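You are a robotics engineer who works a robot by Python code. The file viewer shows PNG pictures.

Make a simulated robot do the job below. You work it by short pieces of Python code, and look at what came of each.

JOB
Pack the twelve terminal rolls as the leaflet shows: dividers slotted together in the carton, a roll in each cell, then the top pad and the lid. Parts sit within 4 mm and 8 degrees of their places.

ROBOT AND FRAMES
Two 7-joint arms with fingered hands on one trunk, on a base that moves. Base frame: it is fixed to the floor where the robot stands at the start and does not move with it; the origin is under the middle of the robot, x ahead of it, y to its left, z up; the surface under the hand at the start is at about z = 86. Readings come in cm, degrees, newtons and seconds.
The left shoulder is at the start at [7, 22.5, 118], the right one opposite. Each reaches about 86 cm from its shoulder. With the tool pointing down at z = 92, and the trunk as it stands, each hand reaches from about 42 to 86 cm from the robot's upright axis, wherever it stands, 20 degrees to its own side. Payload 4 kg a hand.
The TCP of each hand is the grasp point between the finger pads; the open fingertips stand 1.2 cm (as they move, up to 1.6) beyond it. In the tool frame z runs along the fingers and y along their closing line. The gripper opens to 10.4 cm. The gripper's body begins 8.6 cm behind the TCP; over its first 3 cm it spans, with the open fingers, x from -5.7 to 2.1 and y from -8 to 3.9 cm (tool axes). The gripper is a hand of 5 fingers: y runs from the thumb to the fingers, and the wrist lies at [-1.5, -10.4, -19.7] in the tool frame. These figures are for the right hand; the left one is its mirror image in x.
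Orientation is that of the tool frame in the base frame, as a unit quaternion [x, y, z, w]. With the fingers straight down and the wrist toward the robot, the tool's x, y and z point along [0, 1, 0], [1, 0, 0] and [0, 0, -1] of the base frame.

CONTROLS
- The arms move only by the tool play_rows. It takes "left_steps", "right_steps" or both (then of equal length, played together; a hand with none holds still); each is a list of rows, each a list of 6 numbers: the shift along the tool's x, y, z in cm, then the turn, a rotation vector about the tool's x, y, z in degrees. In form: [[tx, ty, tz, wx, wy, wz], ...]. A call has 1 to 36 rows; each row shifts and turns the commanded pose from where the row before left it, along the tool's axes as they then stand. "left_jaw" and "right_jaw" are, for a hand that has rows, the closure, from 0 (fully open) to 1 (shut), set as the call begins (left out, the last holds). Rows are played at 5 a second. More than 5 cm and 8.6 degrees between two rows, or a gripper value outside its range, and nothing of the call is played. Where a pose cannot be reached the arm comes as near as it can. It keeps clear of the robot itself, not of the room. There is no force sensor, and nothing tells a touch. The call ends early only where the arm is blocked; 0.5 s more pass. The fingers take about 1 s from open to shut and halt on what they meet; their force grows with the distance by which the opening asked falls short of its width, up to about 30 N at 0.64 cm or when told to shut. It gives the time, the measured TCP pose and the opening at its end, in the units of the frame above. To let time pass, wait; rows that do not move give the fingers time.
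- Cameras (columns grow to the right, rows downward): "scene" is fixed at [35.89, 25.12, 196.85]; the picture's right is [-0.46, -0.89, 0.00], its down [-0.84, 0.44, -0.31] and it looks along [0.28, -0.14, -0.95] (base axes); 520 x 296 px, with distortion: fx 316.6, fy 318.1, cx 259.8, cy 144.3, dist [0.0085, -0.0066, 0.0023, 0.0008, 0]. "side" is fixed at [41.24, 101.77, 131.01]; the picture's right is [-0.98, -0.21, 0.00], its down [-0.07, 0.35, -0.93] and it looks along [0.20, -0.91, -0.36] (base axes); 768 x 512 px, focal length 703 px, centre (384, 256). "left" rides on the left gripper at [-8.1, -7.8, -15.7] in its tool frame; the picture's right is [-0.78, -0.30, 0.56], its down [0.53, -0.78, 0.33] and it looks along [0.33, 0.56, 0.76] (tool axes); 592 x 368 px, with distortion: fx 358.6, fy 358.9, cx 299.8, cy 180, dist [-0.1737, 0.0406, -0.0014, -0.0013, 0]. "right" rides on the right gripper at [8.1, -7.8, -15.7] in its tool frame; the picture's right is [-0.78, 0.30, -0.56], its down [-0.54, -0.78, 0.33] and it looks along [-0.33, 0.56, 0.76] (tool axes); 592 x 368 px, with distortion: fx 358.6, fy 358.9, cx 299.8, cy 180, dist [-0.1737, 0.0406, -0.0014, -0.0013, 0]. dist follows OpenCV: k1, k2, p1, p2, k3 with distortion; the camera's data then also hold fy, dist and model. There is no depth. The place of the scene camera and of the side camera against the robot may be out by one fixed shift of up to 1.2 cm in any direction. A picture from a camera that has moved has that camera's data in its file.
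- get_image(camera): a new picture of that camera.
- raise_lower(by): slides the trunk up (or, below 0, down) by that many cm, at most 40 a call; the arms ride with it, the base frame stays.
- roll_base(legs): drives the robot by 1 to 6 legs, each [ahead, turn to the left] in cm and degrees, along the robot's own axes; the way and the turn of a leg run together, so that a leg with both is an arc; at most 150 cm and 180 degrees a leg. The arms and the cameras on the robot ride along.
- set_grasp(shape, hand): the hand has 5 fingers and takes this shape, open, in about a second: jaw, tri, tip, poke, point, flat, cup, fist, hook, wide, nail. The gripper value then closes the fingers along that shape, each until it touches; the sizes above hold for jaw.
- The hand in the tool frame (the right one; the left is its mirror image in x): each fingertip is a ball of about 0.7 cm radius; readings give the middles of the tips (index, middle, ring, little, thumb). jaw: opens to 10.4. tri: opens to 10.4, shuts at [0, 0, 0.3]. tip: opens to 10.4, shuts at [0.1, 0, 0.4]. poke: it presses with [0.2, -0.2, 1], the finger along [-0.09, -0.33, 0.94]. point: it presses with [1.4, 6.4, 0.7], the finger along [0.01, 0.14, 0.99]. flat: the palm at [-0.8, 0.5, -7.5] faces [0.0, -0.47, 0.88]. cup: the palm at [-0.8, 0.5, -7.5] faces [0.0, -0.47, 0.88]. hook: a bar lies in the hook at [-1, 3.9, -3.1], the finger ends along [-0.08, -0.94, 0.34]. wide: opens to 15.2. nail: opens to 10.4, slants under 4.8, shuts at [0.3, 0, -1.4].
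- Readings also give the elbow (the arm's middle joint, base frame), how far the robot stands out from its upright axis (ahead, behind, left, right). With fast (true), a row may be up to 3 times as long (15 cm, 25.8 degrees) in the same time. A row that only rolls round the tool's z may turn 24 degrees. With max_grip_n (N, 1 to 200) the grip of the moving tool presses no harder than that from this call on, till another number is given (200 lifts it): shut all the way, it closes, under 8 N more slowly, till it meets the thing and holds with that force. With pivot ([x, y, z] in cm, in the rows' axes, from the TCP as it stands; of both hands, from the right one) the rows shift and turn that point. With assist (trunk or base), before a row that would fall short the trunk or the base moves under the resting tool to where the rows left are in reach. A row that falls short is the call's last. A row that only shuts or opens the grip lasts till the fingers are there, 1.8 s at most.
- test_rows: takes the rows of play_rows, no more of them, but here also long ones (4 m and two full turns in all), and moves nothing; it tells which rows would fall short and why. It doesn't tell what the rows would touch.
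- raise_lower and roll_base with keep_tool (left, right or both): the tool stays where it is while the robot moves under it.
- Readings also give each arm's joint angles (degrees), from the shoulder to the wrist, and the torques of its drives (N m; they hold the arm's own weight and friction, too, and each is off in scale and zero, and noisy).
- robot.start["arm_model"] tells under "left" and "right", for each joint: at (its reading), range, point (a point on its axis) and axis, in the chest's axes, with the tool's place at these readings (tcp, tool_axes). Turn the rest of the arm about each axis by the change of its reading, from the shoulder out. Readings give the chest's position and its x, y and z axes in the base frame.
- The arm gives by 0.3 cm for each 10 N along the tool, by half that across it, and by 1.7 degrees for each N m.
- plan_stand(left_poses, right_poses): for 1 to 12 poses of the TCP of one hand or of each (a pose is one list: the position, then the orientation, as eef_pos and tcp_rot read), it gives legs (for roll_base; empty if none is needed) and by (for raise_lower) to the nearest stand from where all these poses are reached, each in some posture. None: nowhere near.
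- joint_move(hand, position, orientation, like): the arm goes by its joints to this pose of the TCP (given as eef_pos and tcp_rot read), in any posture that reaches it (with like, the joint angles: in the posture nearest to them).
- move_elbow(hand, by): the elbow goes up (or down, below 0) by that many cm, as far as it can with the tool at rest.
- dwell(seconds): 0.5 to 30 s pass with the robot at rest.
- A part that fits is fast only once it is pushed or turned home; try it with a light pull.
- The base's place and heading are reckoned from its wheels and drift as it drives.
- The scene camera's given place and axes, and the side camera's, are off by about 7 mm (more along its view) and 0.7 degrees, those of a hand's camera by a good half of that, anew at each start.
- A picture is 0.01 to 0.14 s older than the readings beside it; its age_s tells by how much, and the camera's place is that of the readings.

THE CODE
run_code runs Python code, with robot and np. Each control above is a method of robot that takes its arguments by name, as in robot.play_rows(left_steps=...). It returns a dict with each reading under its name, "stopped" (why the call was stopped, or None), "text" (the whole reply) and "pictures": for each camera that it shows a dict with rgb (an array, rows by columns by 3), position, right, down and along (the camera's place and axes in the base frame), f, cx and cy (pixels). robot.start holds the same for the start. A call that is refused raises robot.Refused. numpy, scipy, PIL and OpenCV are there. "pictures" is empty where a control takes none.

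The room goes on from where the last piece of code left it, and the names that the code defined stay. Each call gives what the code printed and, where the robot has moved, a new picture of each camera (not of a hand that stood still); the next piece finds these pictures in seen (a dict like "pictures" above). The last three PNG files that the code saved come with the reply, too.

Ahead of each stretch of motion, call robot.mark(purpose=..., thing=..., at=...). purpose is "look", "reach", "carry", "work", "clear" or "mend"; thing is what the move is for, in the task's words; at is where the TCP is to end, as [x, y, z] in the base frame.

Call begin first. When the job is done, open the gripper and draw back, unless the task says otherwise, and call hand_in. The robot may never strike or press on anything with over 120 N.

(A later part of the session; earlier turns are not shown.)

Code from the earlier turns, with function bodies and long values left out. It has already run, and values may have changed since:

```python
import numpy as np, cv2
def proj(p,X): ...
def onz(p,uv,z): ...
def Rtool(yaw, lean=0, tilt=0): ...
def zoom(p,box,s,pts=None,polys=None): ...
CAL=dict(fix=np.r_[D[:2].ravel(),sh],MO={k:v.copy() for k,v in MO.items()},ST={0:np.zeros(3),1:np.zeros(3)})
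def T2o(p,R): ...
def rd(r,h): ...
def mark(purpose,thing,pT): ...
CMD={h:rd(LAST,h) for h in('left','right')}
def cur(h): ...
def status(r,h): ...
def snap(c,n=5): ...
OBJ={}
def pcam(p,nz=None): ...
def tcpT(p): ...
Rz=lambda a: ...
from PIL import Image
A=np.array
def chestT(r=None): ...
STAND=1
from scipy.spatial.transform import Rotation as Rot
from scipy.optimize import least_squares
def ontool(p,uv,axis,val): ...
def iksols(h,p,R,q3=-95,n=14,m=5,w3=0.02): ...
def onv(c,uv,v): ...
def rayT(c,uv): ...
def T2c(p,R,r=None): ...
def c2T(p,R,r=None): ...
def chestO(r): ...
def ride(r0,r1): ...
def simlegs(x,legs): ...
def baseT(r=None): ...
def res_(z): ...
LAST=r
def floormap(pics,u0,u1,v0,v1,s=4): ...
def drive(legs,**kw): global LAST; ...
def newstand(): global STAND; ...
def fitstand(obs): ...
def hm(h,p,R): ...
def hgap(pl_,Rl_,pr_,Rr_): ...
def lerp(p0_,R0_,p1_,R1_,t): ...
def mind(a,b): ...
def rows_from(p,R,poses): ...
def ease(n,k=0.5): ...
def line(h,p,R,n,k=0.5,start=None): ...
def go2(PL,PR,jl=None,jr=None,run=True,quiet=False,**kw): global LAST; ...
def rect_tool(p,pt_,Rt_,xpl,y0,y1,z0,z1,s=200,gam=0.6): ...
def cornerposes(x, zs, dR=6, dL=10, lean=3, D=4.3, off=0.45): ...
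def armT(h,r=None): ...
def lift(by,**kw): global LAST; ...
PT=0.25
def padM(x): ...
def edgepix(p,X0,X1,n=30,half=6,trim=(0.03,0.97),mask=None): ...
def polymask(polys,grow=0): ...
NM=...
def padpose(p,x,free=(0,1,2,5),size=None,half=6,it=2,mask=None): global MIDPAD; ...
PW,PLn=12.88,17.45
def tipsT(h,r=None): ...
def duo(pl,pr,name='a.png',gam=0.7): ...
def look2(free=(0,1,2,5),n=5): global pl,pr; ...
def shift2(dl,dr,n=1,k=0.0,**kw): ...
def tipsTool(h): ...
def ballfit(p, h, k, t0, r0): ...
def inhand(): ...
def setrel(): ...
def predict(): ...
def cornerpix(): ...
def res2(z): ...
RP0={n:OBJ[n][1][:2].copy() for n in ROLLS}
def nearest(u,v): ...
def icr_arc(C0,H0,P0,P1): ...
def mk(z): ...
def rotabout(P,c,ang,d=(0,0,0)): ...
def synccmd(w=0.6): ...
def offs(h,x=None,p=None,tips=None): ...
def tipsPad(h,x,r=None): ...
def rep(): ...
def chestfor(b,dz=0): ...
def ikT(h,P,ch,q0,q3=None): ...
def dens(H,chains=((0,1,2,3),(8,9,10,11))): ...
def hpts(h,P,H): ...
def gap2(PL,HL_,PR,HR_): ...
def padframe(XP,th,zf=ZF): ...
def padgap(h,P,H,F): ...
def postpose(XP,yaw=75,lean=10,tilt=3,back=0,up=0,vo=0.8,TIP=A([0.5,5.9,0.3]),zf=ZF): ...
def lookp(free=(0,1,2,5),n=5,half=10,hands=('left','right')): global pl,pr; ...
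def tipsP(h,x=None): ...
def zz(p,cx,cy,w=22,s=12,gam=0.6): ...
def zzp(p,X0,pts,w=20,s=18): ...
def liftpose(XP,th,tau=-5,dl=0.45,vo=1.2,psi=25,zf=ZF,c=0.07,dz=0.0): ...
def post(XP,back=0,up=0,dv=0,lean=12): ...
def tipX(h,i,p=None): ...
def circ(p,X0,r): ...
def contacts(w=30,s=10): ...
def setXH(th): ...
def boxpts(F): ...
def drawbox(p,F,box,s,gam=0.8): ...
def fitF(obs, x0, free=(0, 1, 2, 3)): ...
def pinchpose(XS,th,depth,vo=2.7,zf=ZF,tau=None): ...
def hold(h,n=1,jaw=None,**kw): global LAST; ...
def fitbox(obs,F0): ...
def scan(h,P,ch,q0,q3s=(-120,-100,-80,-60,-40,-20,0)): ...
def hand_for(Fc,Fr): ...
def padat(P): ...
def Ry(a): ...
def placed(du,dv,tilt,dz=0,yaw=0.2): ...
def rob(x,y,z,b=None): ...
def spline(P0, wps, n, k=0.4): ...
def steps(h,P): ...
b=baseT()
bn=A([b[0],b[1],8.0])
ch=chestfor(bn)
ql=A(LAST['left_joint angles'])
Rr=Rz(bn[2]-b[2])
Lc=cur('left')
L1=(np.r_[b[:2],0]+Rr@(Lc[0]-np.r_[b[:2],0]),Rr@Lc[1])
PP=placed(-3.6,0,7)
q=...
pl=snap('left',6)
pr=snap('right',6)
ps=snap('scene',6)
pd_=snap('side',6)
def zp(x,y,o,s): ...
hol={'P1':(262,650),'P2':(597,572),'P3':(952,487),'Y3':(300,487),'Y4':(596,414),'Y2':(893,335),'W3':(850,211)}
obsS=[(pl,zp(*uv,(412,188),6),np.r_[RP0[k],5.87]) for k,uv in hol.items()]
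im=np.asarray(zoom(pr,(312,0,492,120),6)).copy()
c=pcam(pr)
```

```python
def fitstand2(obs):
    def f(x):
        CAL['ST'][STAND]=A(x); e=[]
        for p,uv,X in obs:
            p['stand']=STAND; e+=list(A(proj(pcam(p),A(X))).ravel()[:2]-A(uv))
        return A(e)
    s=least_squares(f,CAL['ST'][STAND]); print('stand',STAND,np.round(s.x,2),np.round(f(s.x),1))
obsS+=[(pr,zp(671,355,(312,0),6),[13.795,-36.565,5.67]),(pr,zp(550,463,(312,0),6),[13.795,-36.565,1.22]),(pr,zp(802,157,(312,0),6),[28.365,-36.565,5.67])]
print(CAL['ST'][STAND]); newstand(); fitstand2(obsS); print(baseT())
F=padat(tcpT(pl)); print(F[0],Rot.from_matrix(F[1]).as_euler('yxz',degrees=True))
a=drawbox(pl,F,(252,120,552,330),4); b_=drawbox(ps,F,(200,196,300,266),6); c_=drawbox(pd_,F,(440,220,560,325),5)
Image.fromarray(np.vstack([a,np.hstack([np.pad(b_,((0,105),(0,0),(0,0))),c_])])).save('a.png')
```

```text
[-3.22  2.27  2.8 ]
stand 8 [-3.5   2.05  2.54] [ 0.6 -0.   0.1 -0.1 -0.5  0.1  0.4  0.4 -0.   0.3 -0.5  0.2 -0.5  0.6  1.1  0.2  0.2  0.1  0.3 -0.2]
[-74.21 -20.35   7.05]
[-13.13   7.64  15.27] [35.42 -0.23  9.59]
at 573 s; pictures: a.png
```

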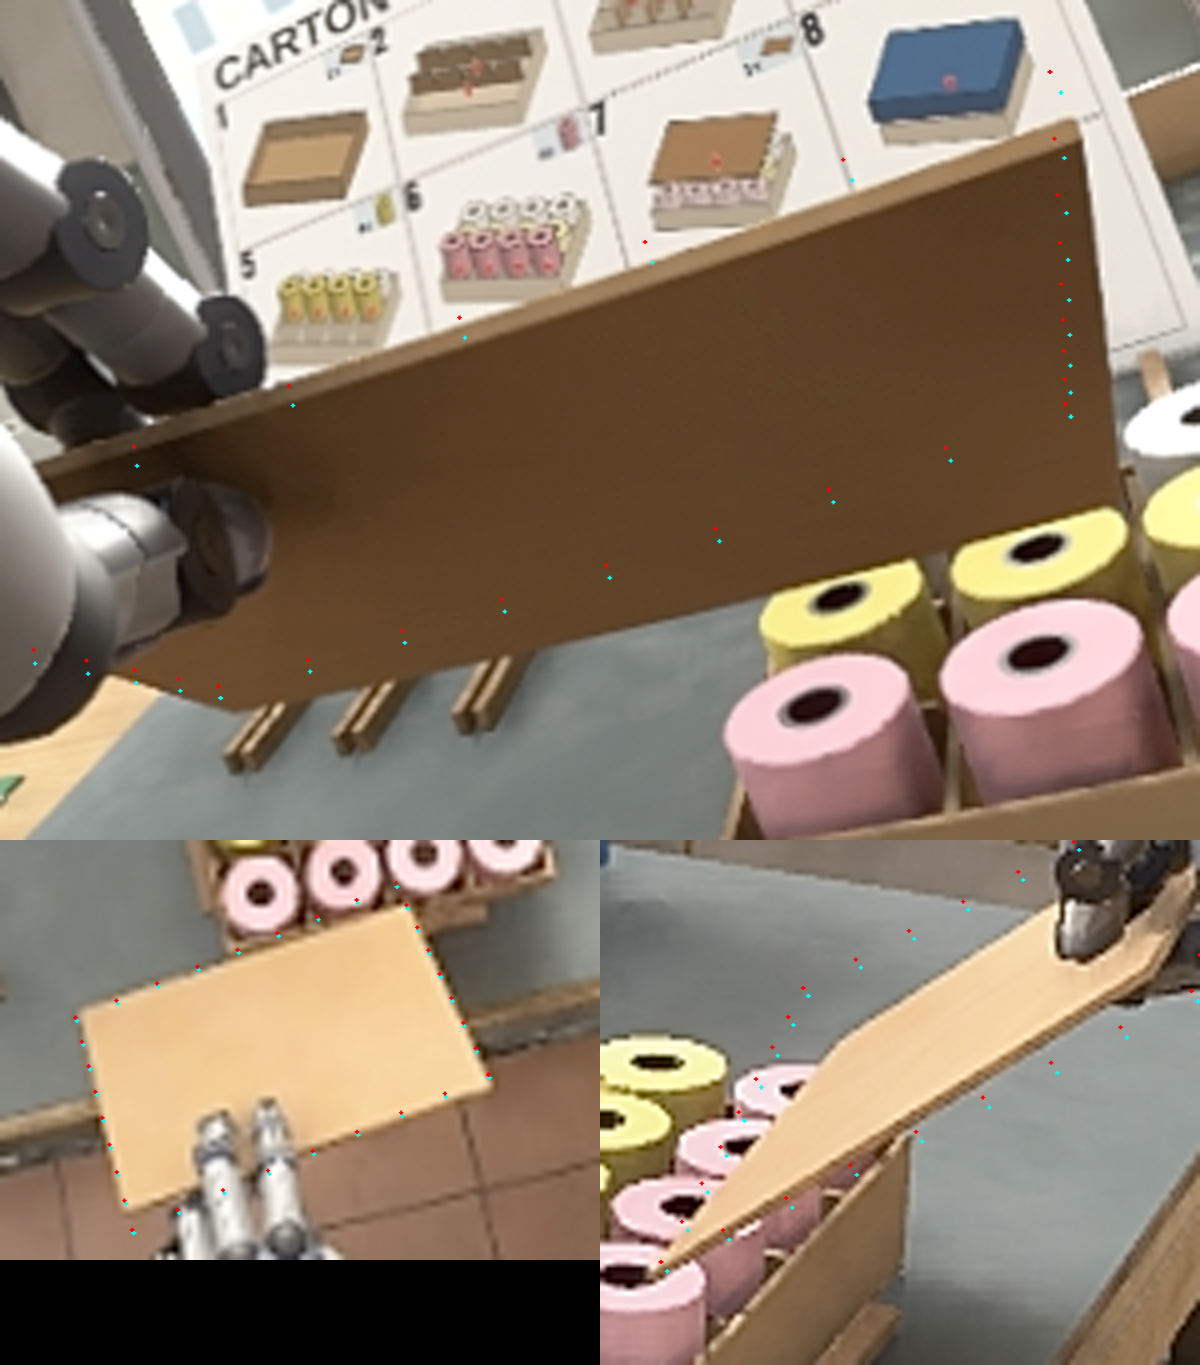

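```python
oL=[(pl,k,zp(x,y,(252,120),4)) for k,(x,y) in (((-1,-1,-1),(1081,139)),((-1,-1,1),(1075,119)),((1,-1,-1),(1120,506)),((1,1,-1),(235,712)))]
oS=[(ps,k,zp(x,y-840,(200,196),6)) for k,(x,y) in (((1,1,1),(80,1013)),((1,-1,1),(406,904)),((-1,-1,1),(493,1085)),((-1,1,1),(126,1211)))]
oD=[(pd_,k,zp(x-600,y-840,(440,220),5)) for k,(x,y) in (((1,1,1),(648,1272)),((-1,1,1),(1140,975)),((1,-1,1),(853,1030)))]
pt_,Rt_=tcpT(pl)
for o in (oL,oS+oD,oL+oS+oD):
    F,res=fitbox(o,padat((pt_,Rt_))); rel=((F[0]-pt_)@Rt_,Rt_.T@F[1]); print(F[0],Rot.from_matrix(F[1]).as_euler('yxz',degrees=True),res.round(1),'\n  rel',rel[0],rel[1].ravel())
PADREL=rel
a=drawbox(pl,F,(252,120,552,330),4); b_=drawbox(ps,F,(200,196,300,266),6); c_=drawbox(pd_,F,(440,220,560,325),5)
Image.fromarray(np.vstack([a,np.hstack([np.pad(b_,((0,105),(0,0),(0,0))),c_])])).save('a.png')
print('tips in pad',((pt_+A(LAST['left_fingertips'])@Rt_.T-F[0])@F[1])[[0,1,4]])
```

```text
[-13.39   7.51  14.87] [40.64  2.84  5.77] [ 0.4  0.2 -0.4 -0.2 -0.   0.   0.  -0. ] 
  rel [-2.28 -1.17  4.76] [ 0.03  0.97 -0.25 -0.09  0.25  0.96  1.   -0.01  0.09]
[-13.24   7.47  14.81] [40.    1.98  4.46] [ 0.5 -0.9  0.9  0.3 -0.6  0.5 -0.7 -0.4  0.3  0.2  0.4 -0.2 -0.7  0.1] 
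  rel [-2.34 -1.15  4.91] [ 0.    0.97 -0.25 -0.08  0.25  0.96  1.    0.02  0.08]
[-13.24   7.5   14.82] [40.58  2.66  5.45] [-0.2  0.6 -1.   0.2  0.7 -0.7  1.9 -0.7  0.2 -0.1  0.2  0.2 -0.5 -0.3 -0.3 -0.1  1.6  0.5  1.8 -2.  -1.9  1.5] 
  rel [-2.32 -1.14  4.91] [ 0.03  0.97 -0.25 -0.09  0.25  0.96  1.   -0.    0.09]
tips in pad [[-4.62  1.5   0.58]
 [-4.57  3.53  0.58]
 [-4.51  2.33 -0.71]]
at 573 s; pictures: a.png
```

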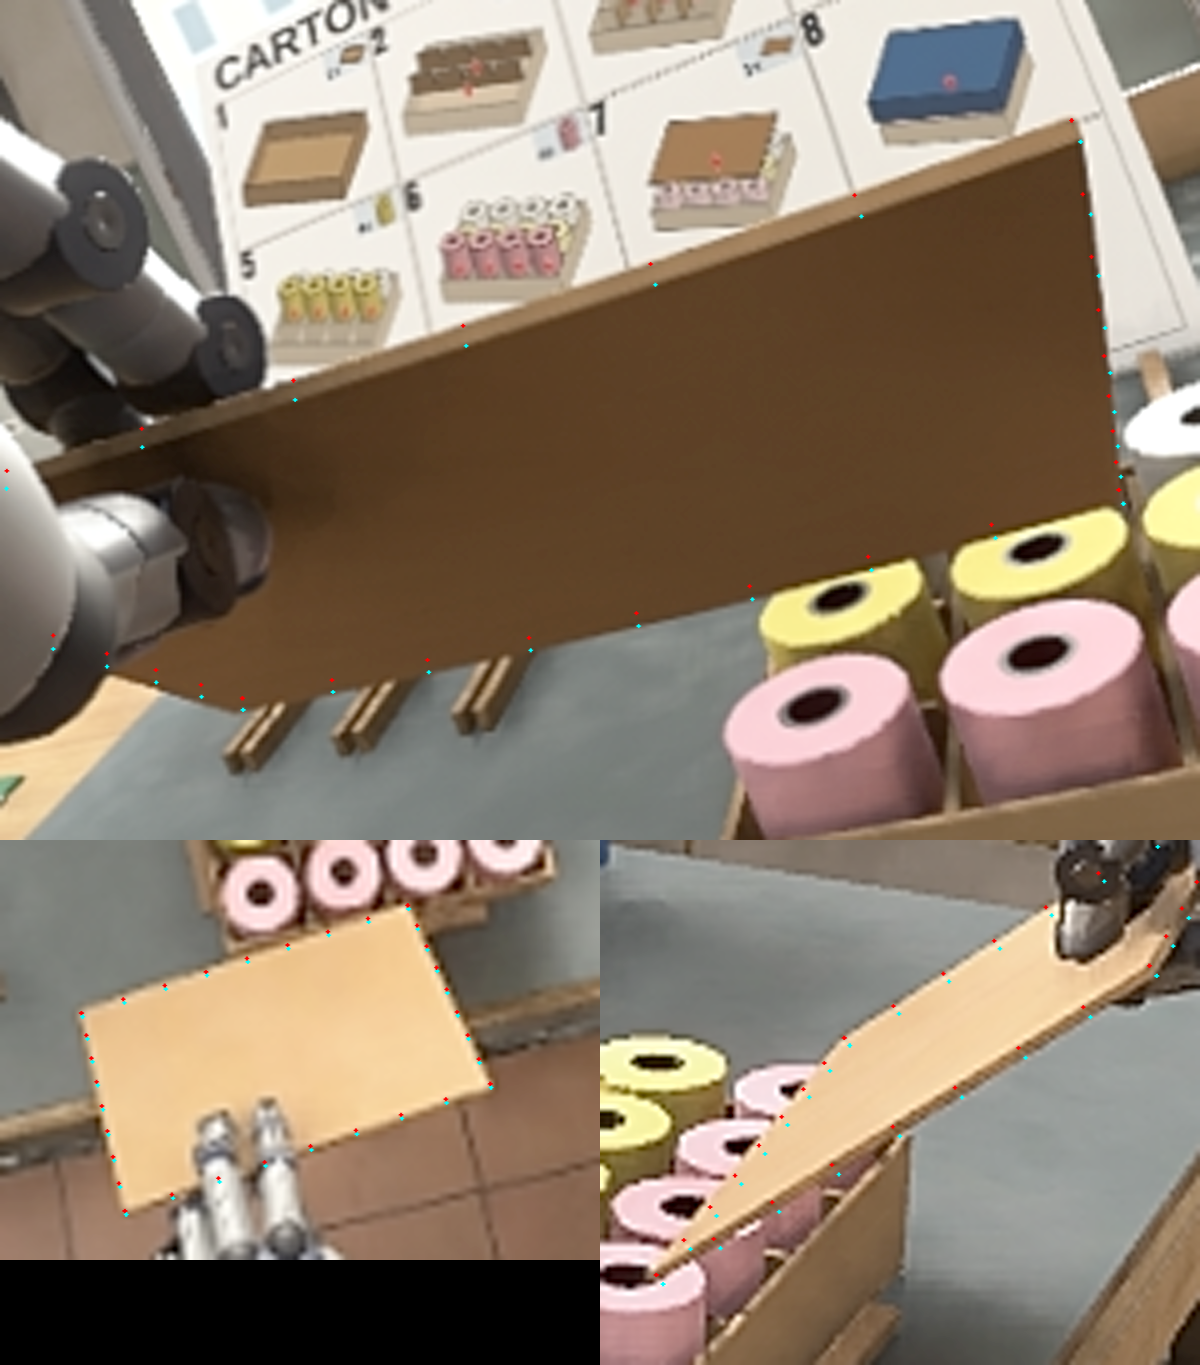

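```python
CMD['left']=tuple(rd(LAST,'left')) if False else CMD['left']
Fr=Rz(0.2)@Ry(14); PH=hand_for([0,0,0],Fr)
def placeT(du,dv,zT,tilt=14,yaw=0.2):
    # hand pose: pad (as it hangs in the hand) pitched by tilt; pinch point placed so that, lying flat, its centre is at du,dv
    R=hand_for([0,0,0],Rz(yaw)@Ry(tilt))[1]; g=-PADREL[0]@PADREL[1]     # TCP in pad axes
    return np.r_[(A([0.07+du,-0.03+dv,0])+Rz(yaw)@A([g[0],g[1],0]))[:2],zT],R
PH=placeT(-3.5,0,10.2); print(PH[0],PH[1][:,2],[round(float(X[2]),1) for X in boxpts(padat(PH)).values()])
PL=line('left',*PH,6,0.4); print([round(float(min(X[2] for X in boxpts(padat(a)).values())),1) for a in PL],steps('left',PL))
def go1(h,P,jaw=None,run=True,**kw):
    global LAST
    a={h+'_steps':rows_from(*cur(h),P)}
    t=robot.test_rows(**a); ok='every row is in reach' in t['text'] and 'short' not in t['text']
    if not ok or not run: print(t['text'][:600]); return ok
    if jaw is not None: a[h+'_jaw']=jaw
    r=robot.play_rows(**a,**kw); LAST=r; CMD[h]=tuple(rd(r,h)) if r['stopped'] else tuple(T2o(*P[-1])); status(r,h); return r
mark('carry','top pad',placeT(-3.5,0,6.7)[0])
r=go1('left',PL)
pl=snap('left',6); ps=snap('scene',6); pd_=snap('side',6)
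F=padat(tcpT(pl))
a=drawbox(pl,F,(252,120,552,330),4); b_=drawbox(ps,F,(212,156,312,236),6); c_=drawbox(pd_,F,(380,240,530,360),4)
Image.fromarray(np.vstack([a,np.hstack([b_,c_])])).save('a.png')
```

```text
[-8.37  2.49 10.2 ] [ 0.99  0.   -0.15] [10.4, 10.6, 10.4, 10.6, 7.3, 7.5, 7.3, 7.5]
[9.4, 8.9, 8.4, 8.0, 7.6, 7.3] (np.float64(2.7), np.float64(5.3))
left t 574.7 at [-8.08  2.59 10.38] rot [-58.42 -72.52  59.11] err [0.28 0.1  0.18] [-0.47  0.35 -0.5 ] w 0.04 elbow [-54.   4.  -9.] q [17.4, -2.6, -8.2, 98.4, -96.0, -9.9, 107.8]
at 575 s; pictures: scene, left, side, a.png
```

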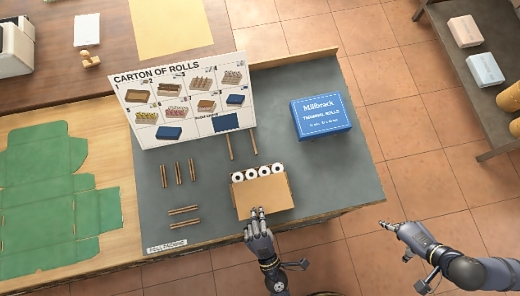

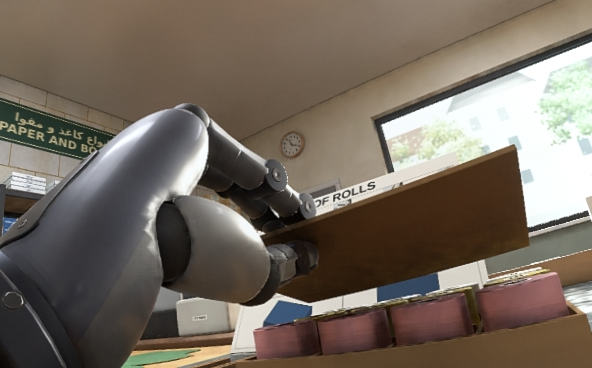

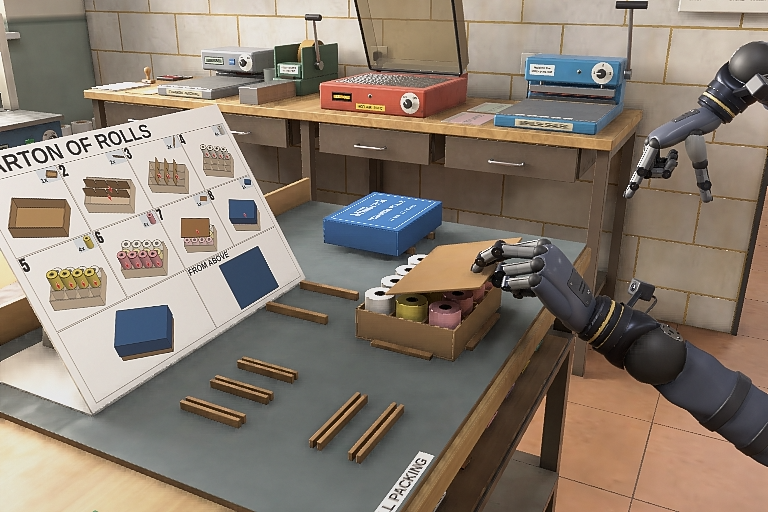

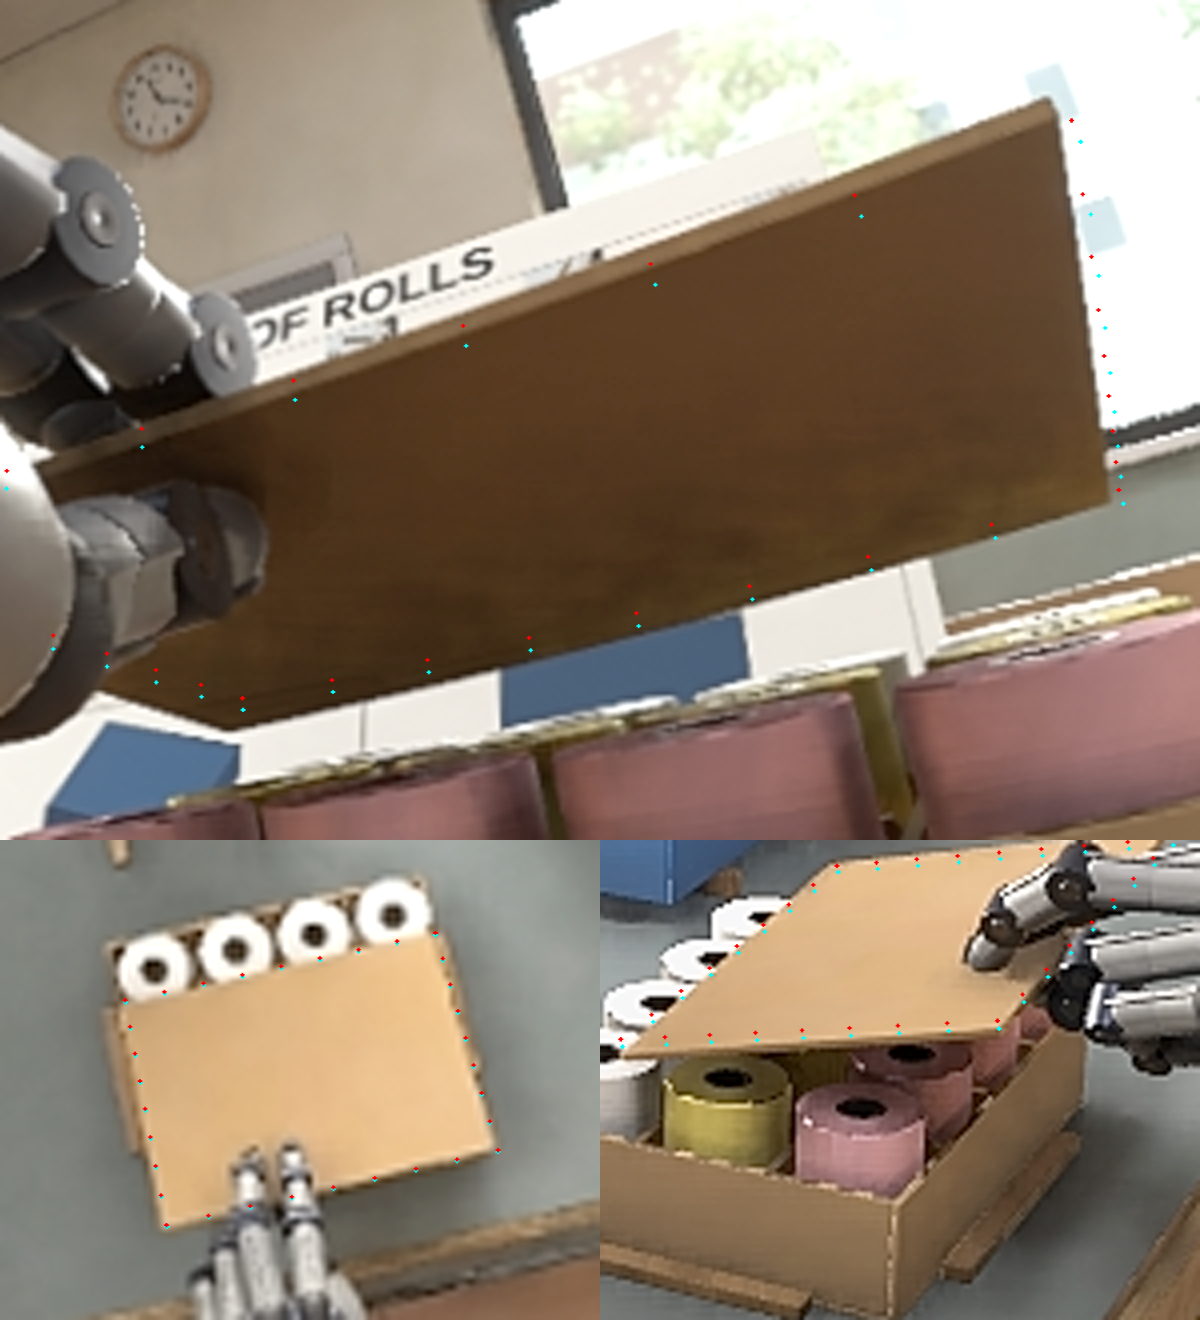

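```python
oL=[(pl,k,zp(x,y,(252,120),4)) for k,(x,y) in (((-1,-1,-1),(1056,116)),((-1,-1,1),(1049,97)),((1,-1,-1),(1110,501)),((1,1,-1),(233,729)))]
oS=[(ps,k,zp(x,y-840,(212,156),6)) for k,(x,y) in (((1,1,1),(121,1008)),((1,-1,1),(437,932)),((-1,-1,1),(496,1146)),((-1,1,1),(162,1229)))]
oD=[(pd_,k,zp(x-600,y-840,(380,240),4)) for k,(x,y) in (((1,1,1),(623,1054)),((-1,1,1),(998,1029)),((1,-1,1),(832,860)))]
pt_,Rt_=tcpT(pl)
for o in (oL,oS+oD,oL+oS+oD):
    F,res=fitbox(o,padat((pt_,Rt_))); rel=((F[0]-pt_)@Rt_,Rt_.T@F[1]); print(F[0],Rot.from_matrix(F[1]).as_euler('yxz',degrees=True),res.round(1),'\n  rel',rel[0],rel[1].ravel())
print('tcp',pt_,'cmd',cur('left')[0],'thumb',pt_+Rt_@A(LAST['left_fingertips'])[4])
Lc=cur('left'); PD=(Lc[0]+A([-0.2,-0.05,-3.6]),Lc[1])
go1('left',line('left',*PD,4,0.4),run=False)
q=A(LAST['left_joint angles'])
for t in (0.5,1):
    q,e,J=ikT('left',lerp(*Lc,*PD,t),chestT(),q,q[2]); print(q.round(0),round(e,2),J[3].round(0))
```

```text
[-3.43  0.21  9.05] [15.4  -2.05  0.43] [ 0.3  0.2 -0.3 -0.2 -0.   0.   0.  -0. ] 
  rel [-2.16 -1.13  4.84] [ 0.04  0.97 -0.22 -0.11  0.22  0.97  0.99 -0.01  0.11]
[-3.38  0.23  9.11] [15.44 -2.86  0.41] [ 0.3 -0.5 -0.9 -0.2 -0.2  0.1  0.3 -0.2 -0.1  0.1  0.1 -0.   0.3 -0. ] 
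  rel [-2.16 -1.06  4.87] [ 0.03  0.98 -0.21 -0.11  0.21  0.97  0.99 -0.01  0.11]
[-3.38  0.21  9.05] [15.31 -2.24  0.49] [ 0.3  0.2 -0.4 -0.1 -0.2 -0.4  0.3  0.2  0.3 -0.5 -1.  -0.1 -0.1  0.1  0.5 -0.2 -0.  -0.2  0.4 -0.3  0.1  0.9] 
  rel [-2.17 -1.13  4.88] [ 0.04  0.98 -0.22 -0.1   0.22  0.97  0.99 -0.01  0.11]
tcp [-8.1   2.65 10.33] cmd [-8.37  2.49 10.2 ] thumb [-7.89  2.54  9.54]
every row is in reach
left fingertips at the last pose, as now bent (base frame): [[50.1, 15.8, 94.1], [50.8, 17.8, 94.1], [44.4, 21.1, 93.7], [44.2, 22.2, 93.3], [50.1, 16.6, 92.9]]
[  16.   -3.   -8.   97. -117.  -11.  128.] 0.0 [-59.   2.  -9.]
[  15.   -3.   -8.   95. -130.  -13.  141.] 0.0 [-60.   2.  -9.]
at 575 s; pictures: scene, side
```

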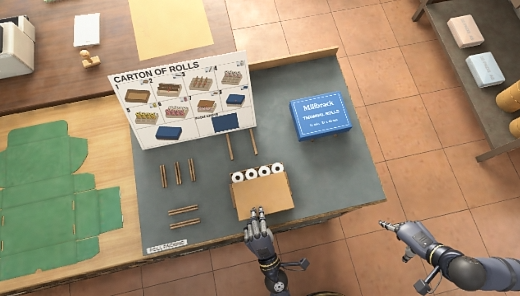

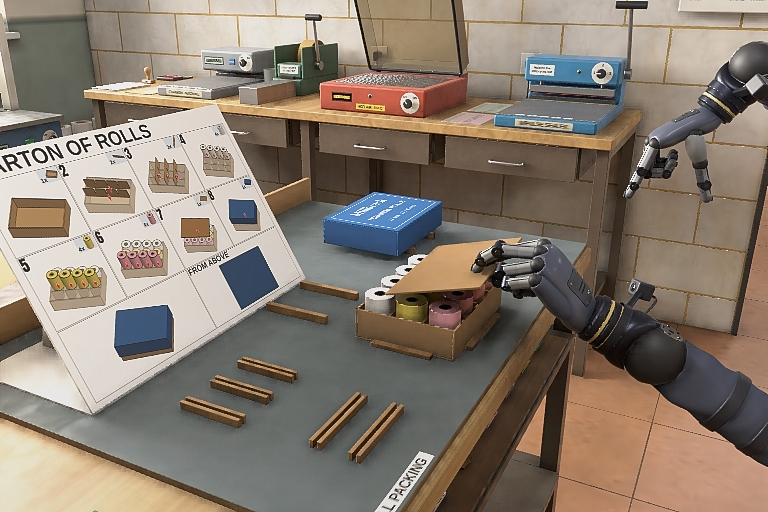

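```python
Lc=cur('left')
PL=[(Lc[0]+A(d),Lc[1]) for d in ((0.4,-0.2,-0.5),(0.55,-0.27,-1.4),(0.35,-0.27,-2.3),(0.12,-0.27,-3.1),(0,-0.27,-3.55))]
r=go1('left',PL)
if isinstance(r,dict) and not r['stopped']:
    mark('clear','top pad',cur('left')[0]); hold('left',1,jaw=0.75)
pl=snap('left',6); ps=snap('scene',6); pd_=snap('side',6)
F=(A([-3.4,-0.05,5.87+PT/2]),Rz(0.4))
a=drawbox(pl,F,(252,120,552,330),4); b_=drawbox(ps,F,(212,156,312,236),6); c_=drawbox(pd_,F,(380,240,530,360),4)
Image.fromarray(np.vstack([a,np.hstack([b_,c_])])).save('a.png')
pt_,Rt_=tcpT(pl); print(pt_+A(LAST['left_fingertips'])@Rt_.T)
```

```text
left t 576.2 at [-8.21  2.34  6.95] rot [-58.65 -72.59  59.46] err [0.16 0.12 0.3 ] [-0.44  0.26 -0.38] w 0.04 elbow [-54.   9.  -8.] q [18.0, 7.9, -19.3, 94.5, -101.1, -22.9, 122.4]  
left t 577.8 at [-8.18  2.32  6.91] rot [-58.65 -72.59  59.46] err [0.19 0.1  0.26] [-0.44  0.26 -0.38] w 2.57 elbow [-54.   9.  -8.] q [17.9, 7.8, -19.2, 94.5, -101.0, -22.8, 122.2]  
[[ -7.38   1.95   8.94]
 [ -7.44   3.62   8.46]
 [-13.87   4.6    6.52]
 [-14.65   5.58   6.23]
 [ -8.23   1.64   4.82]]
at 578 s; pictures: scene, left, side, a.png
```

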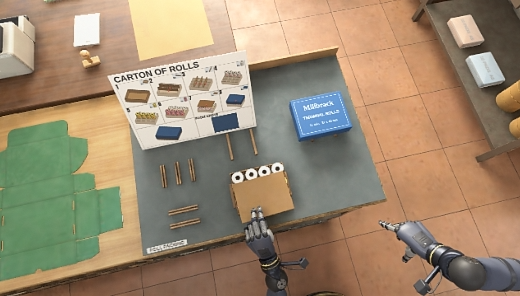

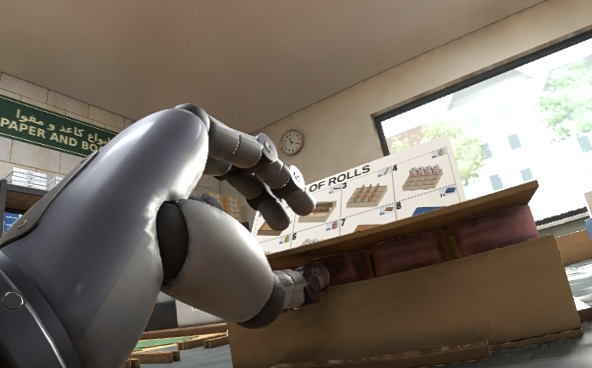

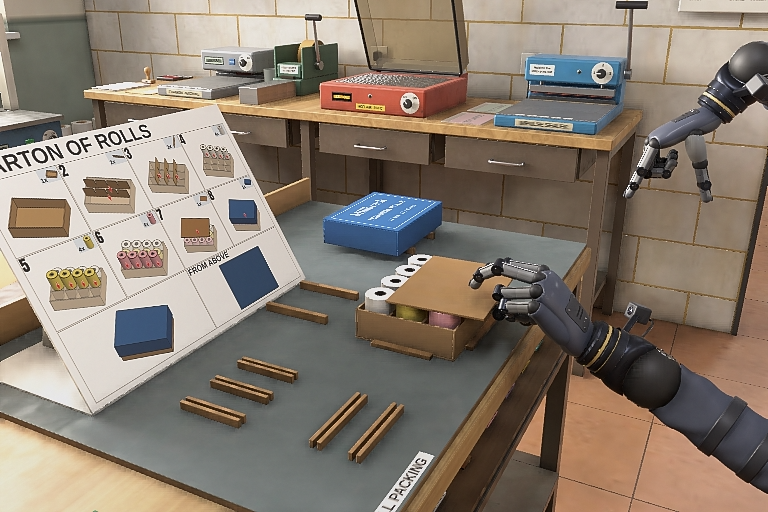

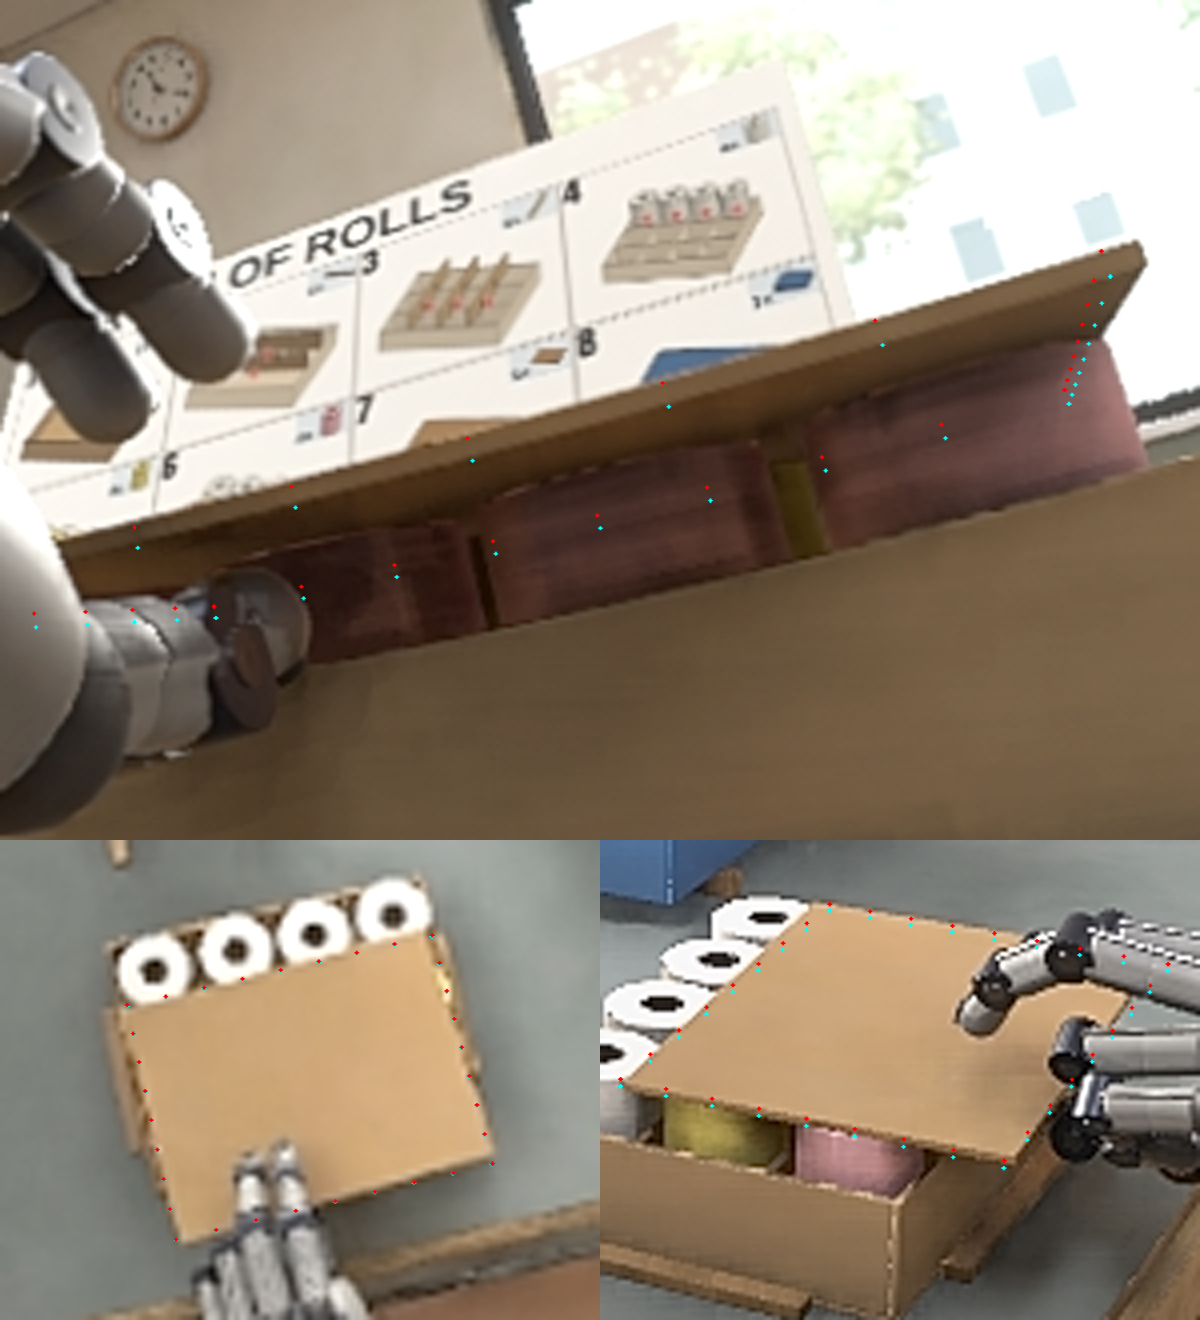

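```python
def padfit2(pics,x,half=3,it=3,skip=None,show=True):
    global MIDPAD
    x=A(x,float).copy()
    for k in range(it):
        M=Rz(x[2]); c0=np.r_[x[:2],5.87+PT]; MIDPAD=c0; obs=[]
        Cn=[c0+M@A([sx*PW/2,sy*PLn/2,0]) for sx,sy in((1,1),(1,-1),(-1,-1),(-1,1))]
        for p in pics:
            c=pcam(p)
            for e_,((i,j),ax,val) in enumerate((((0,1),0,PW/2),((1,2),1,-PLn/2),((2,3),0,-PW/2),((3,0),1,PLn/2))):
                if skip and (p['cam'],e_) in skip: continue
                e=edgepix(p,Cn[i],Cn[j],half=half if k==0 else 2.0,mask=NM.get(p['cam']))
                if len(e)>2: obs.append((p['cam'],e_,A([onz(c,uv,5.87+PT)[:2] for uv in e]),ax,val))
        def f(z): return np.concatenate([((X-z[:2])@Rz(z[2])[:2,:2])[:,ax]-val for _,_,X,ax,val in obs])
        s=least_squares(f,x,loss='cauchy',f_scale=0.06); x=s.x
    if show:
        for cam,e_,X,ax,val in obs:
            r_=((X-x[:2])@Rz(x[2])[:2,:2])[:,ax]-val; print(' ',cam,['far','right','near','left'][e_],len(X),round(float(np.median(r_)),2),round(float(np.median(np.abs(r_-np.median(r_)))),2),end=';')
        print()
    return x
xp=padfit2([ps,pd_],[-3.4,-0.05,2.5]); print(xp)
oS=[(ps,k,zp(x,y-840,(212,156),6)) for k,(x,y) in (((1,1,1),(122,1012)),((1,-1,1),(426,930)),((-1,-1,1),(494,1152)),((-1,1,1),(181,1246)))]
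oD=[(pd_,k,zp(x-600,y-840,(380,240),4)) for k,(x,y) in (((1,1,1),(626,1083)),((-1,1,1),(1013,1158)),((1,-1,1),(818,902)))]
F,res=fitbox(oS+oD+[(pl,(-1,-1,-1),zp(1146,262,(252,120),4))],F); print(F[0],Rot.from_matrix(F[1]).as_euler('yxz',degrees=True),res.round(1))
F=(np.r_[xp[:2],5.87+PT/2],Rz(xp[2]))
b_=drawbox(ps,F,(212,156,312,236),6); c_=drawbox(pd_,F,(380,240,530,360),4)
Image.fromarray(np.hstack([b_,c_])).save('a.png')
```

```text
scene far 30 -0.03 0.05;  scene right 30 0.01 0.07;  scene near 30 -0.06 0.02;  scene left 30 0.1 0.05;  side far 29 0.06 0.03;  side right 27 -0.22 0.03;  side near 30 0.02 0.03;  side left 30 -0.03 0.02;
[-3.25 -0.05  2.86]
[-3.3 -0.2  6. ] [ 0.18 -0.43  2.61] [ 0.7 -0.4  0.3 -0.4  0.5  0.2  0.5 -0.7 -0.1  0.2  0.6 -0.1 -0.1 -0.1 -0.3  0.1]
at 578 s; pictures: a.png
```

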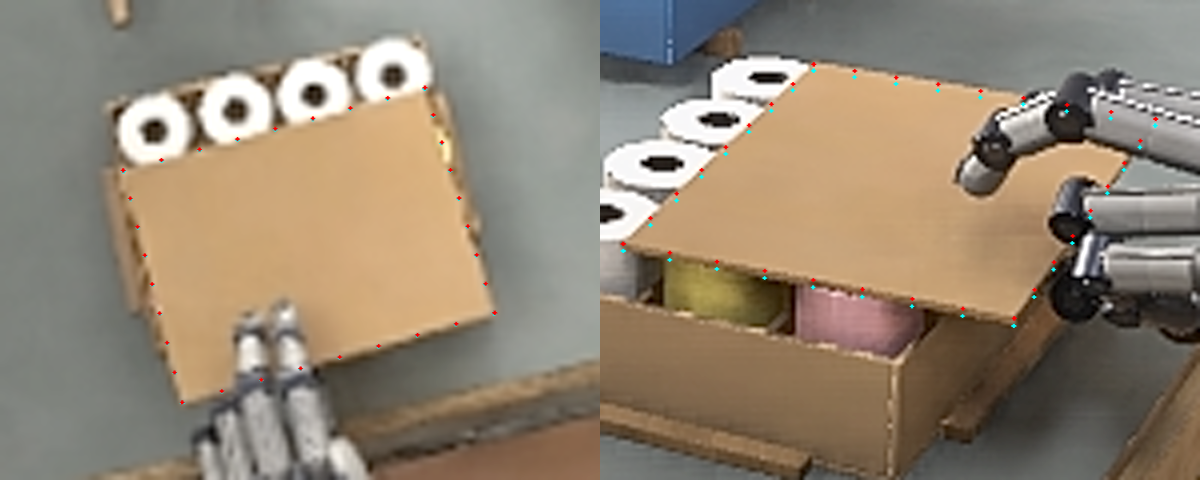

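```python
TL=A(LAST['left_fingertips']); print(TL)
IDX=A([-0.83,2.1,0.38]); OFFL=A([0.18,0.1,0.22])
def byidx(X,R): return A(X)-OFFL-R@IDX,R
Lc=cur('left'); Rp=Rtool(15,0,-45)
print(Lc[0]+Lc[1]@IDX+OFFL,Rp[:,2])
def mid(t): return lerp(Lc[0],Lc[1],Lc[0],Rp,t)[1]
W=[byidx((-9.6,1.6,9.0),mid(0.12)),byidx((-11.0,0.8,7.9),mid(0.65)),byidx((-11.3,0.0,6.3),Rp)]
PL=spline(Lc,W,8,0.3)+line('left',*byidx((-8.0,0.24,6.25),Rp),5,0.3,start=W[-1])
print(steps('left',PL))
HT=A([[0.83,2.1,0.38,0.8],[-0.8,2.1,0.38,0.8],[0,-2.05,0.3,0.88],[0,-3.3,-2,1.1],[0,-4.4,-6,1.5],[0,-4.5,-10,2.3]])
F=(A([-3.28,-0.1,6.0]),Rz(2.8))
for a in PL:
    X=hpts('left',(a[0]+OFFL,a[1]),HT); Y=(X-F[0])@F[1]; d=np.linalg.norm(np.maximum(np.abs(Y)-A([PW/2,PLn/2,PT/2]),0),axis=1)-HT[:,3]
    print(d[:4].round(2),'low',(X[:,2]-HT[:,3]).min().round(1),X[0].round(1))
go1('left',PL,run=False)
```

```text
[[-0.85  1.99  0.43]
 [ 0.89  1.95  0.44]
 [ 2.55 -0.64 -5.61]
 [ 3.59 -0.78 -6.34]
 [-0.07 -2.15  0.25]]
[-7.47  2.05  9.03] [ 0.68  0.18 -0.71]
(np.float64(2.1), np.float64(5.6))
[2.09 1.71 0.27 2.43] low 2.5 [-9.4  1.7  9. ]
[1.99 1.67 1.04 3.35] low 3.0 [-10.1   1.4   8.9]
[1.85 1.63 1.79 4.1 ] low 3.4 [-10.6   1.2   8.7]
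[1.62 1.52 2.42 4.69] low 3.5 [-10.8   1.    8.3]
[1.37 1.39 2.98 5.18] low 3.5 [-11.    0.8   7.9]
[1.11 1.26 3.52 5.63] low 3.3 [-11.2   0.5   7.4]
[0.87 1.15 4.01 5.98] low 2.9 [-11.3   0.3   6.8]
[0.78 1.12 4.39 6.22] low 2.5 [-11.3  -0.    6.3]
[0.21 0.55 3.9  5.67] low 2.5 [-10.7   0.    6.3]
[-0.47 -0.15  3.31  4.99] low 2.5 [-10.    0.1   6.3]
[-0.66 -0.66  2.74  4.28] low 2.5 [-9.3  0.1  6.3]
[-0.67 -0.67  2.27  3.61] low 2.5 [-8.6  0.2  6.3]
[-0.68 -0.68  1.97  3.1 ] low 2.5 [-8.   0.2  6.2]
every row is in reach
left fingertips at the last pose, as now bent (base frame): [[49.6, 14.4, 93.1], [49.7, 16.2, 93.1], [43.6, 18.1, 95.4], [43.1, 19.2, 95.9], [46.6, 15.4, 90.3]]
at 578 s; pictures: scene, side
```

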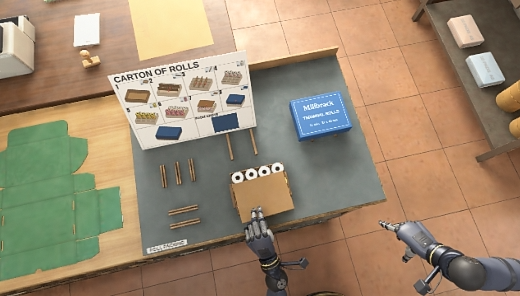

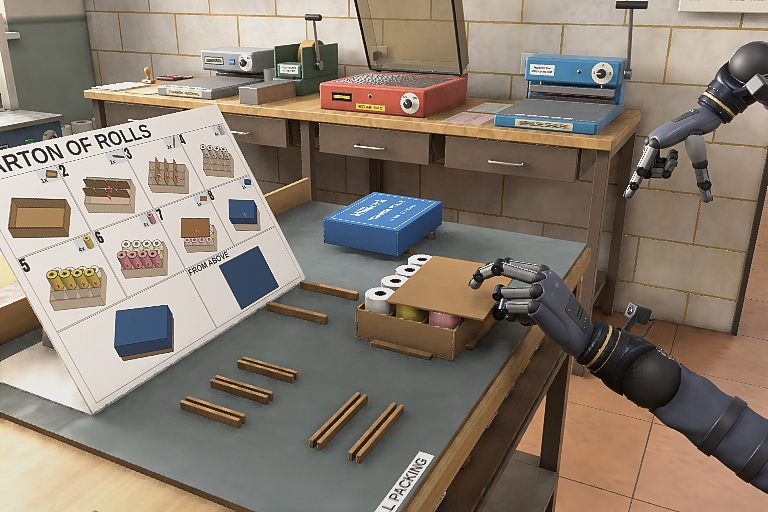

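```python
W=[byidx((-9.6,1.6,8.95),mid(0.12)),byidx((-11.0,0.9,7.9),mid(0.65)),byidx((-11.3,0.4,6.3),Rp)]
PL=spline(Lc,W,8,0.3)+line('left',*byidx((-8.0,0.7,6.25),Rp),5,0.3,start=W[-1])
mark('work','top pad',PL[-1][0])
r=go1('left',PL)
pl=snap('left',6); ps=snap('scene',6); pd_=snap('side',6)
xp=padfit2([ps,pd_],[-0.75,-0.05,1.0],half=4); print(xp)
F=(np.r_[xp[:2],5.87+PT/2],Rz(xp[2]))
a=drawbox(pl,F,(192,60,592,340),3); b_=drawbox(ps,F,(212,150,312,230),6); c_=drawbox(pd_,F,(350,240,530,360),4)
Image.fromarray(np.vstack([a,np.hstack([b_,c_[:,:600]])])).save('a.png')
pt_,Rt_=tcpT(pl); print((pt_+A(LAST['left_fingertips'])@Rt_.T)[[0,1,4]])
```

```text
left t 580.8 at [-9.88  1.09  5.  ] rot [ -0.08 -44.61  14.69] err [0.21 0.14 0.18] [-0.15  0.36 -0.36] w 2.57 elbow [-49.  12.  -5.] q [29.8, 12.7, -30.1, 108.5, -25.1, -63.6, 42.7]  
  scene far 30 -0.06 0.05;  scene right 30 -0.11 0.1;  scene near 30 -0.03 0.03;  scene left 30 0.1 0.05;  side far 30 0.08 0.03;  side right 29 -0.19 0.02;  side near 29 0.01 0.06;  side left 29 0.01 0.03;
[-0.68 -0.07 -0.68]
[[ -7.98   0.63   6.01]
 [ -8.43   2.31   5.98]
 [-11.16   0.62   3.24]]
at 581 s; pictures: scene, left, side, a.png
```

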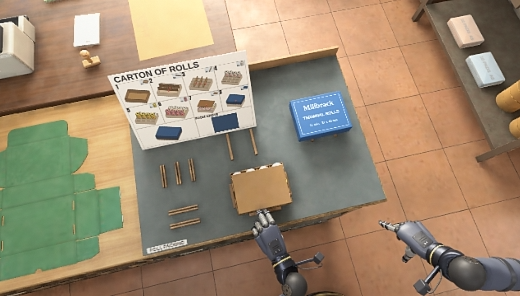

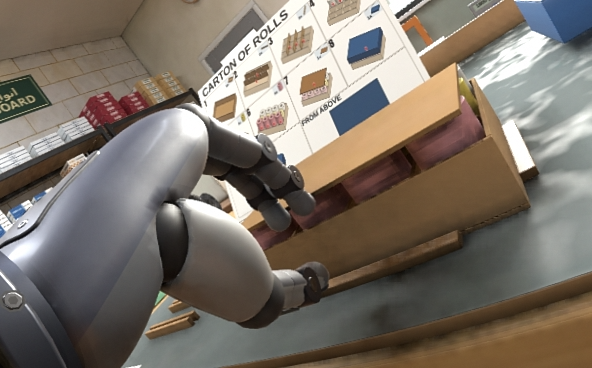

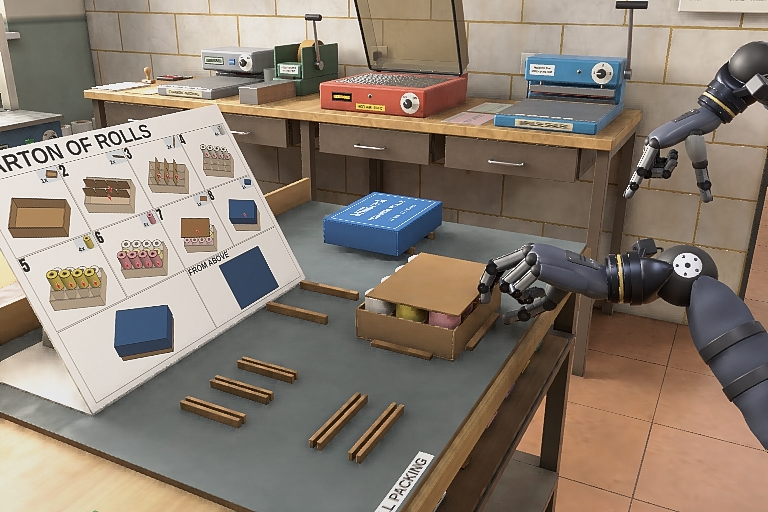

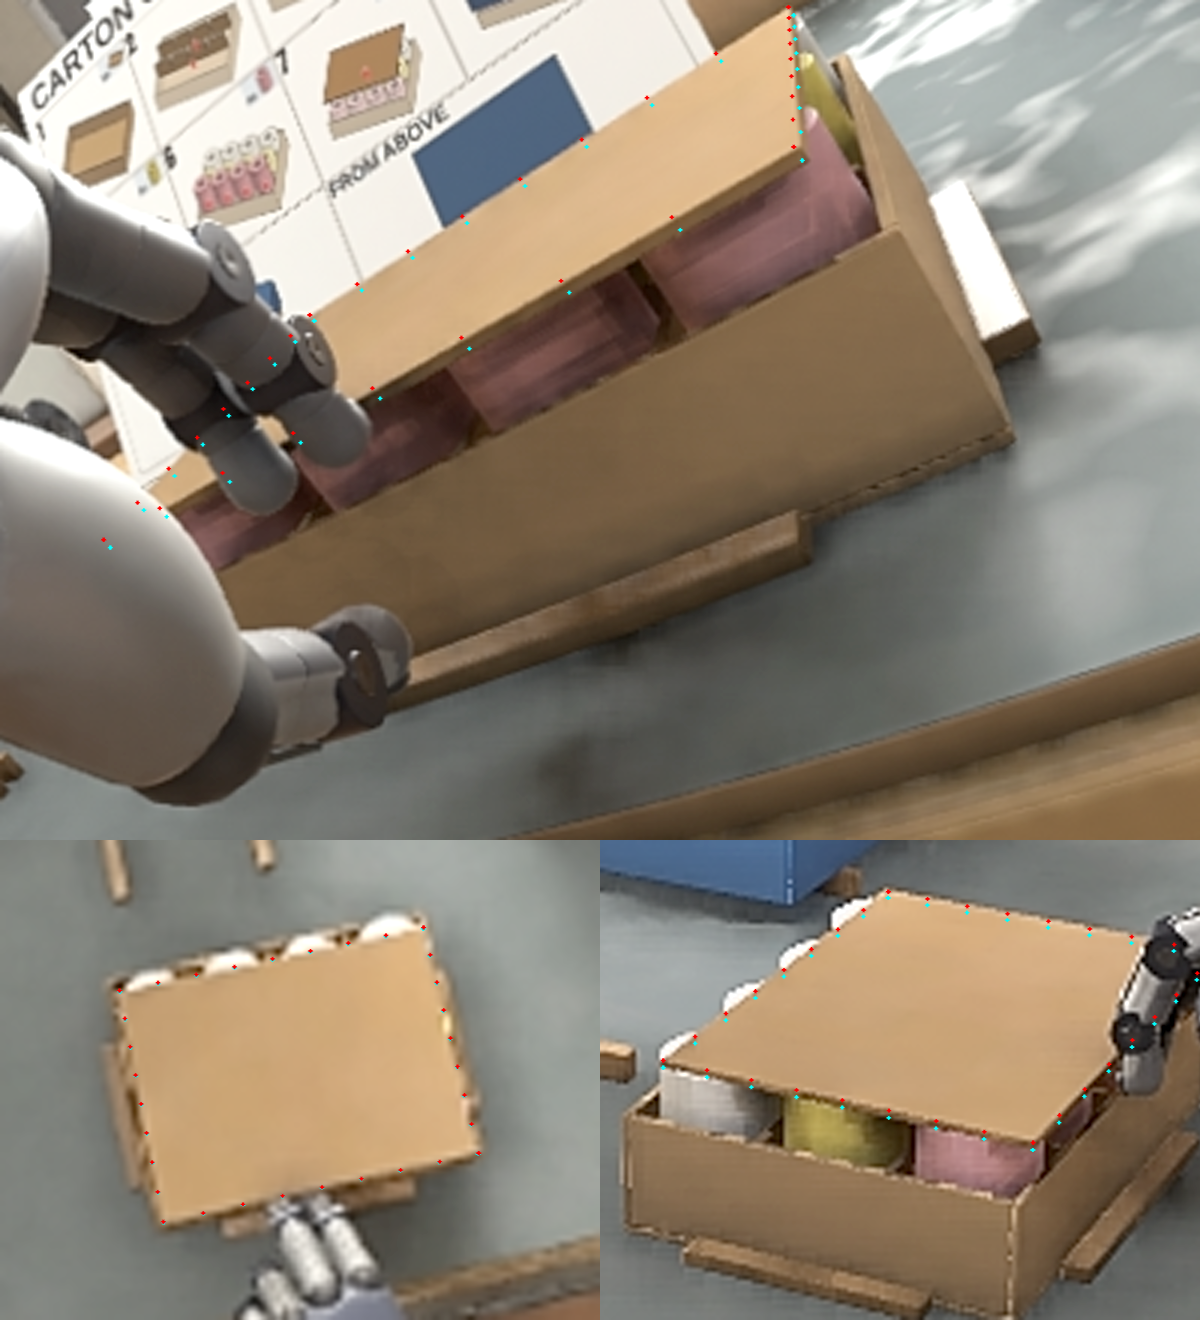

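```python
Lc=cur('left'); PL=line('left',Lc[0]+A([0.75,-0.04,0.1]),Lc[1],3,0.2)
mark('work','top pad',PL[-1][0])
r=go1('left',PL)
pl=snap('left',6); ps=snap('scene',8); pd_=snap('side',8)
xp=padfit2([ps,pd_],[0.07,-0.1,-1.0],half=3); print(xp)
F=(np.r_[xp[:2],5.87+PT/2],Rz(xp[2]))
a=drawbox(pl,F,(192,60,592,340),3); b_=drawbox(ps,F,(222,152,298,222),8)[:480,:600]; c_=drawbox(pd_,F,(350,240,530,360),4)
Image.fromarray(np.vstack([a,np.hstack([b_,c_[:,:600]])])).save('a.png')
pt_,Rt_=tcpT(pl); print((pt_+A(LAST['left_fingertips'])@Rt_.T)[[0,1,4]])
```

```text
left t 581.8 at [-9.15  1.07  5.16] rot [ -0.08 -44.61  14.69] err [0.19 0.16 0.24] [-0.15  0.36 -0.36] w 2.57 elbow [-48.  12.  -5.] q [30.9, 12.2, -30.0, 106.7, -25.0, -62.9, 42.8]  
  scene far 30 0.04 0.04;  scene right 30 -0.03 0.08;  scene near 30 -0.13 0.04;  scene left 30 0.14 0.05;  side far 30 0.01 0.03;  side right 29 -0.2 0.02;  side near 28 -0.04 0.03;  side left 29 -0.0 0.02;
[ 0.2  -0.1  -0.69]
[[ -7.24   0.71   6.15]
 [ -7.7    2.39   6.11]
 [-10.41   0.7    3.37]]
at 582 s; pictures: scene, left, side, a.png
```

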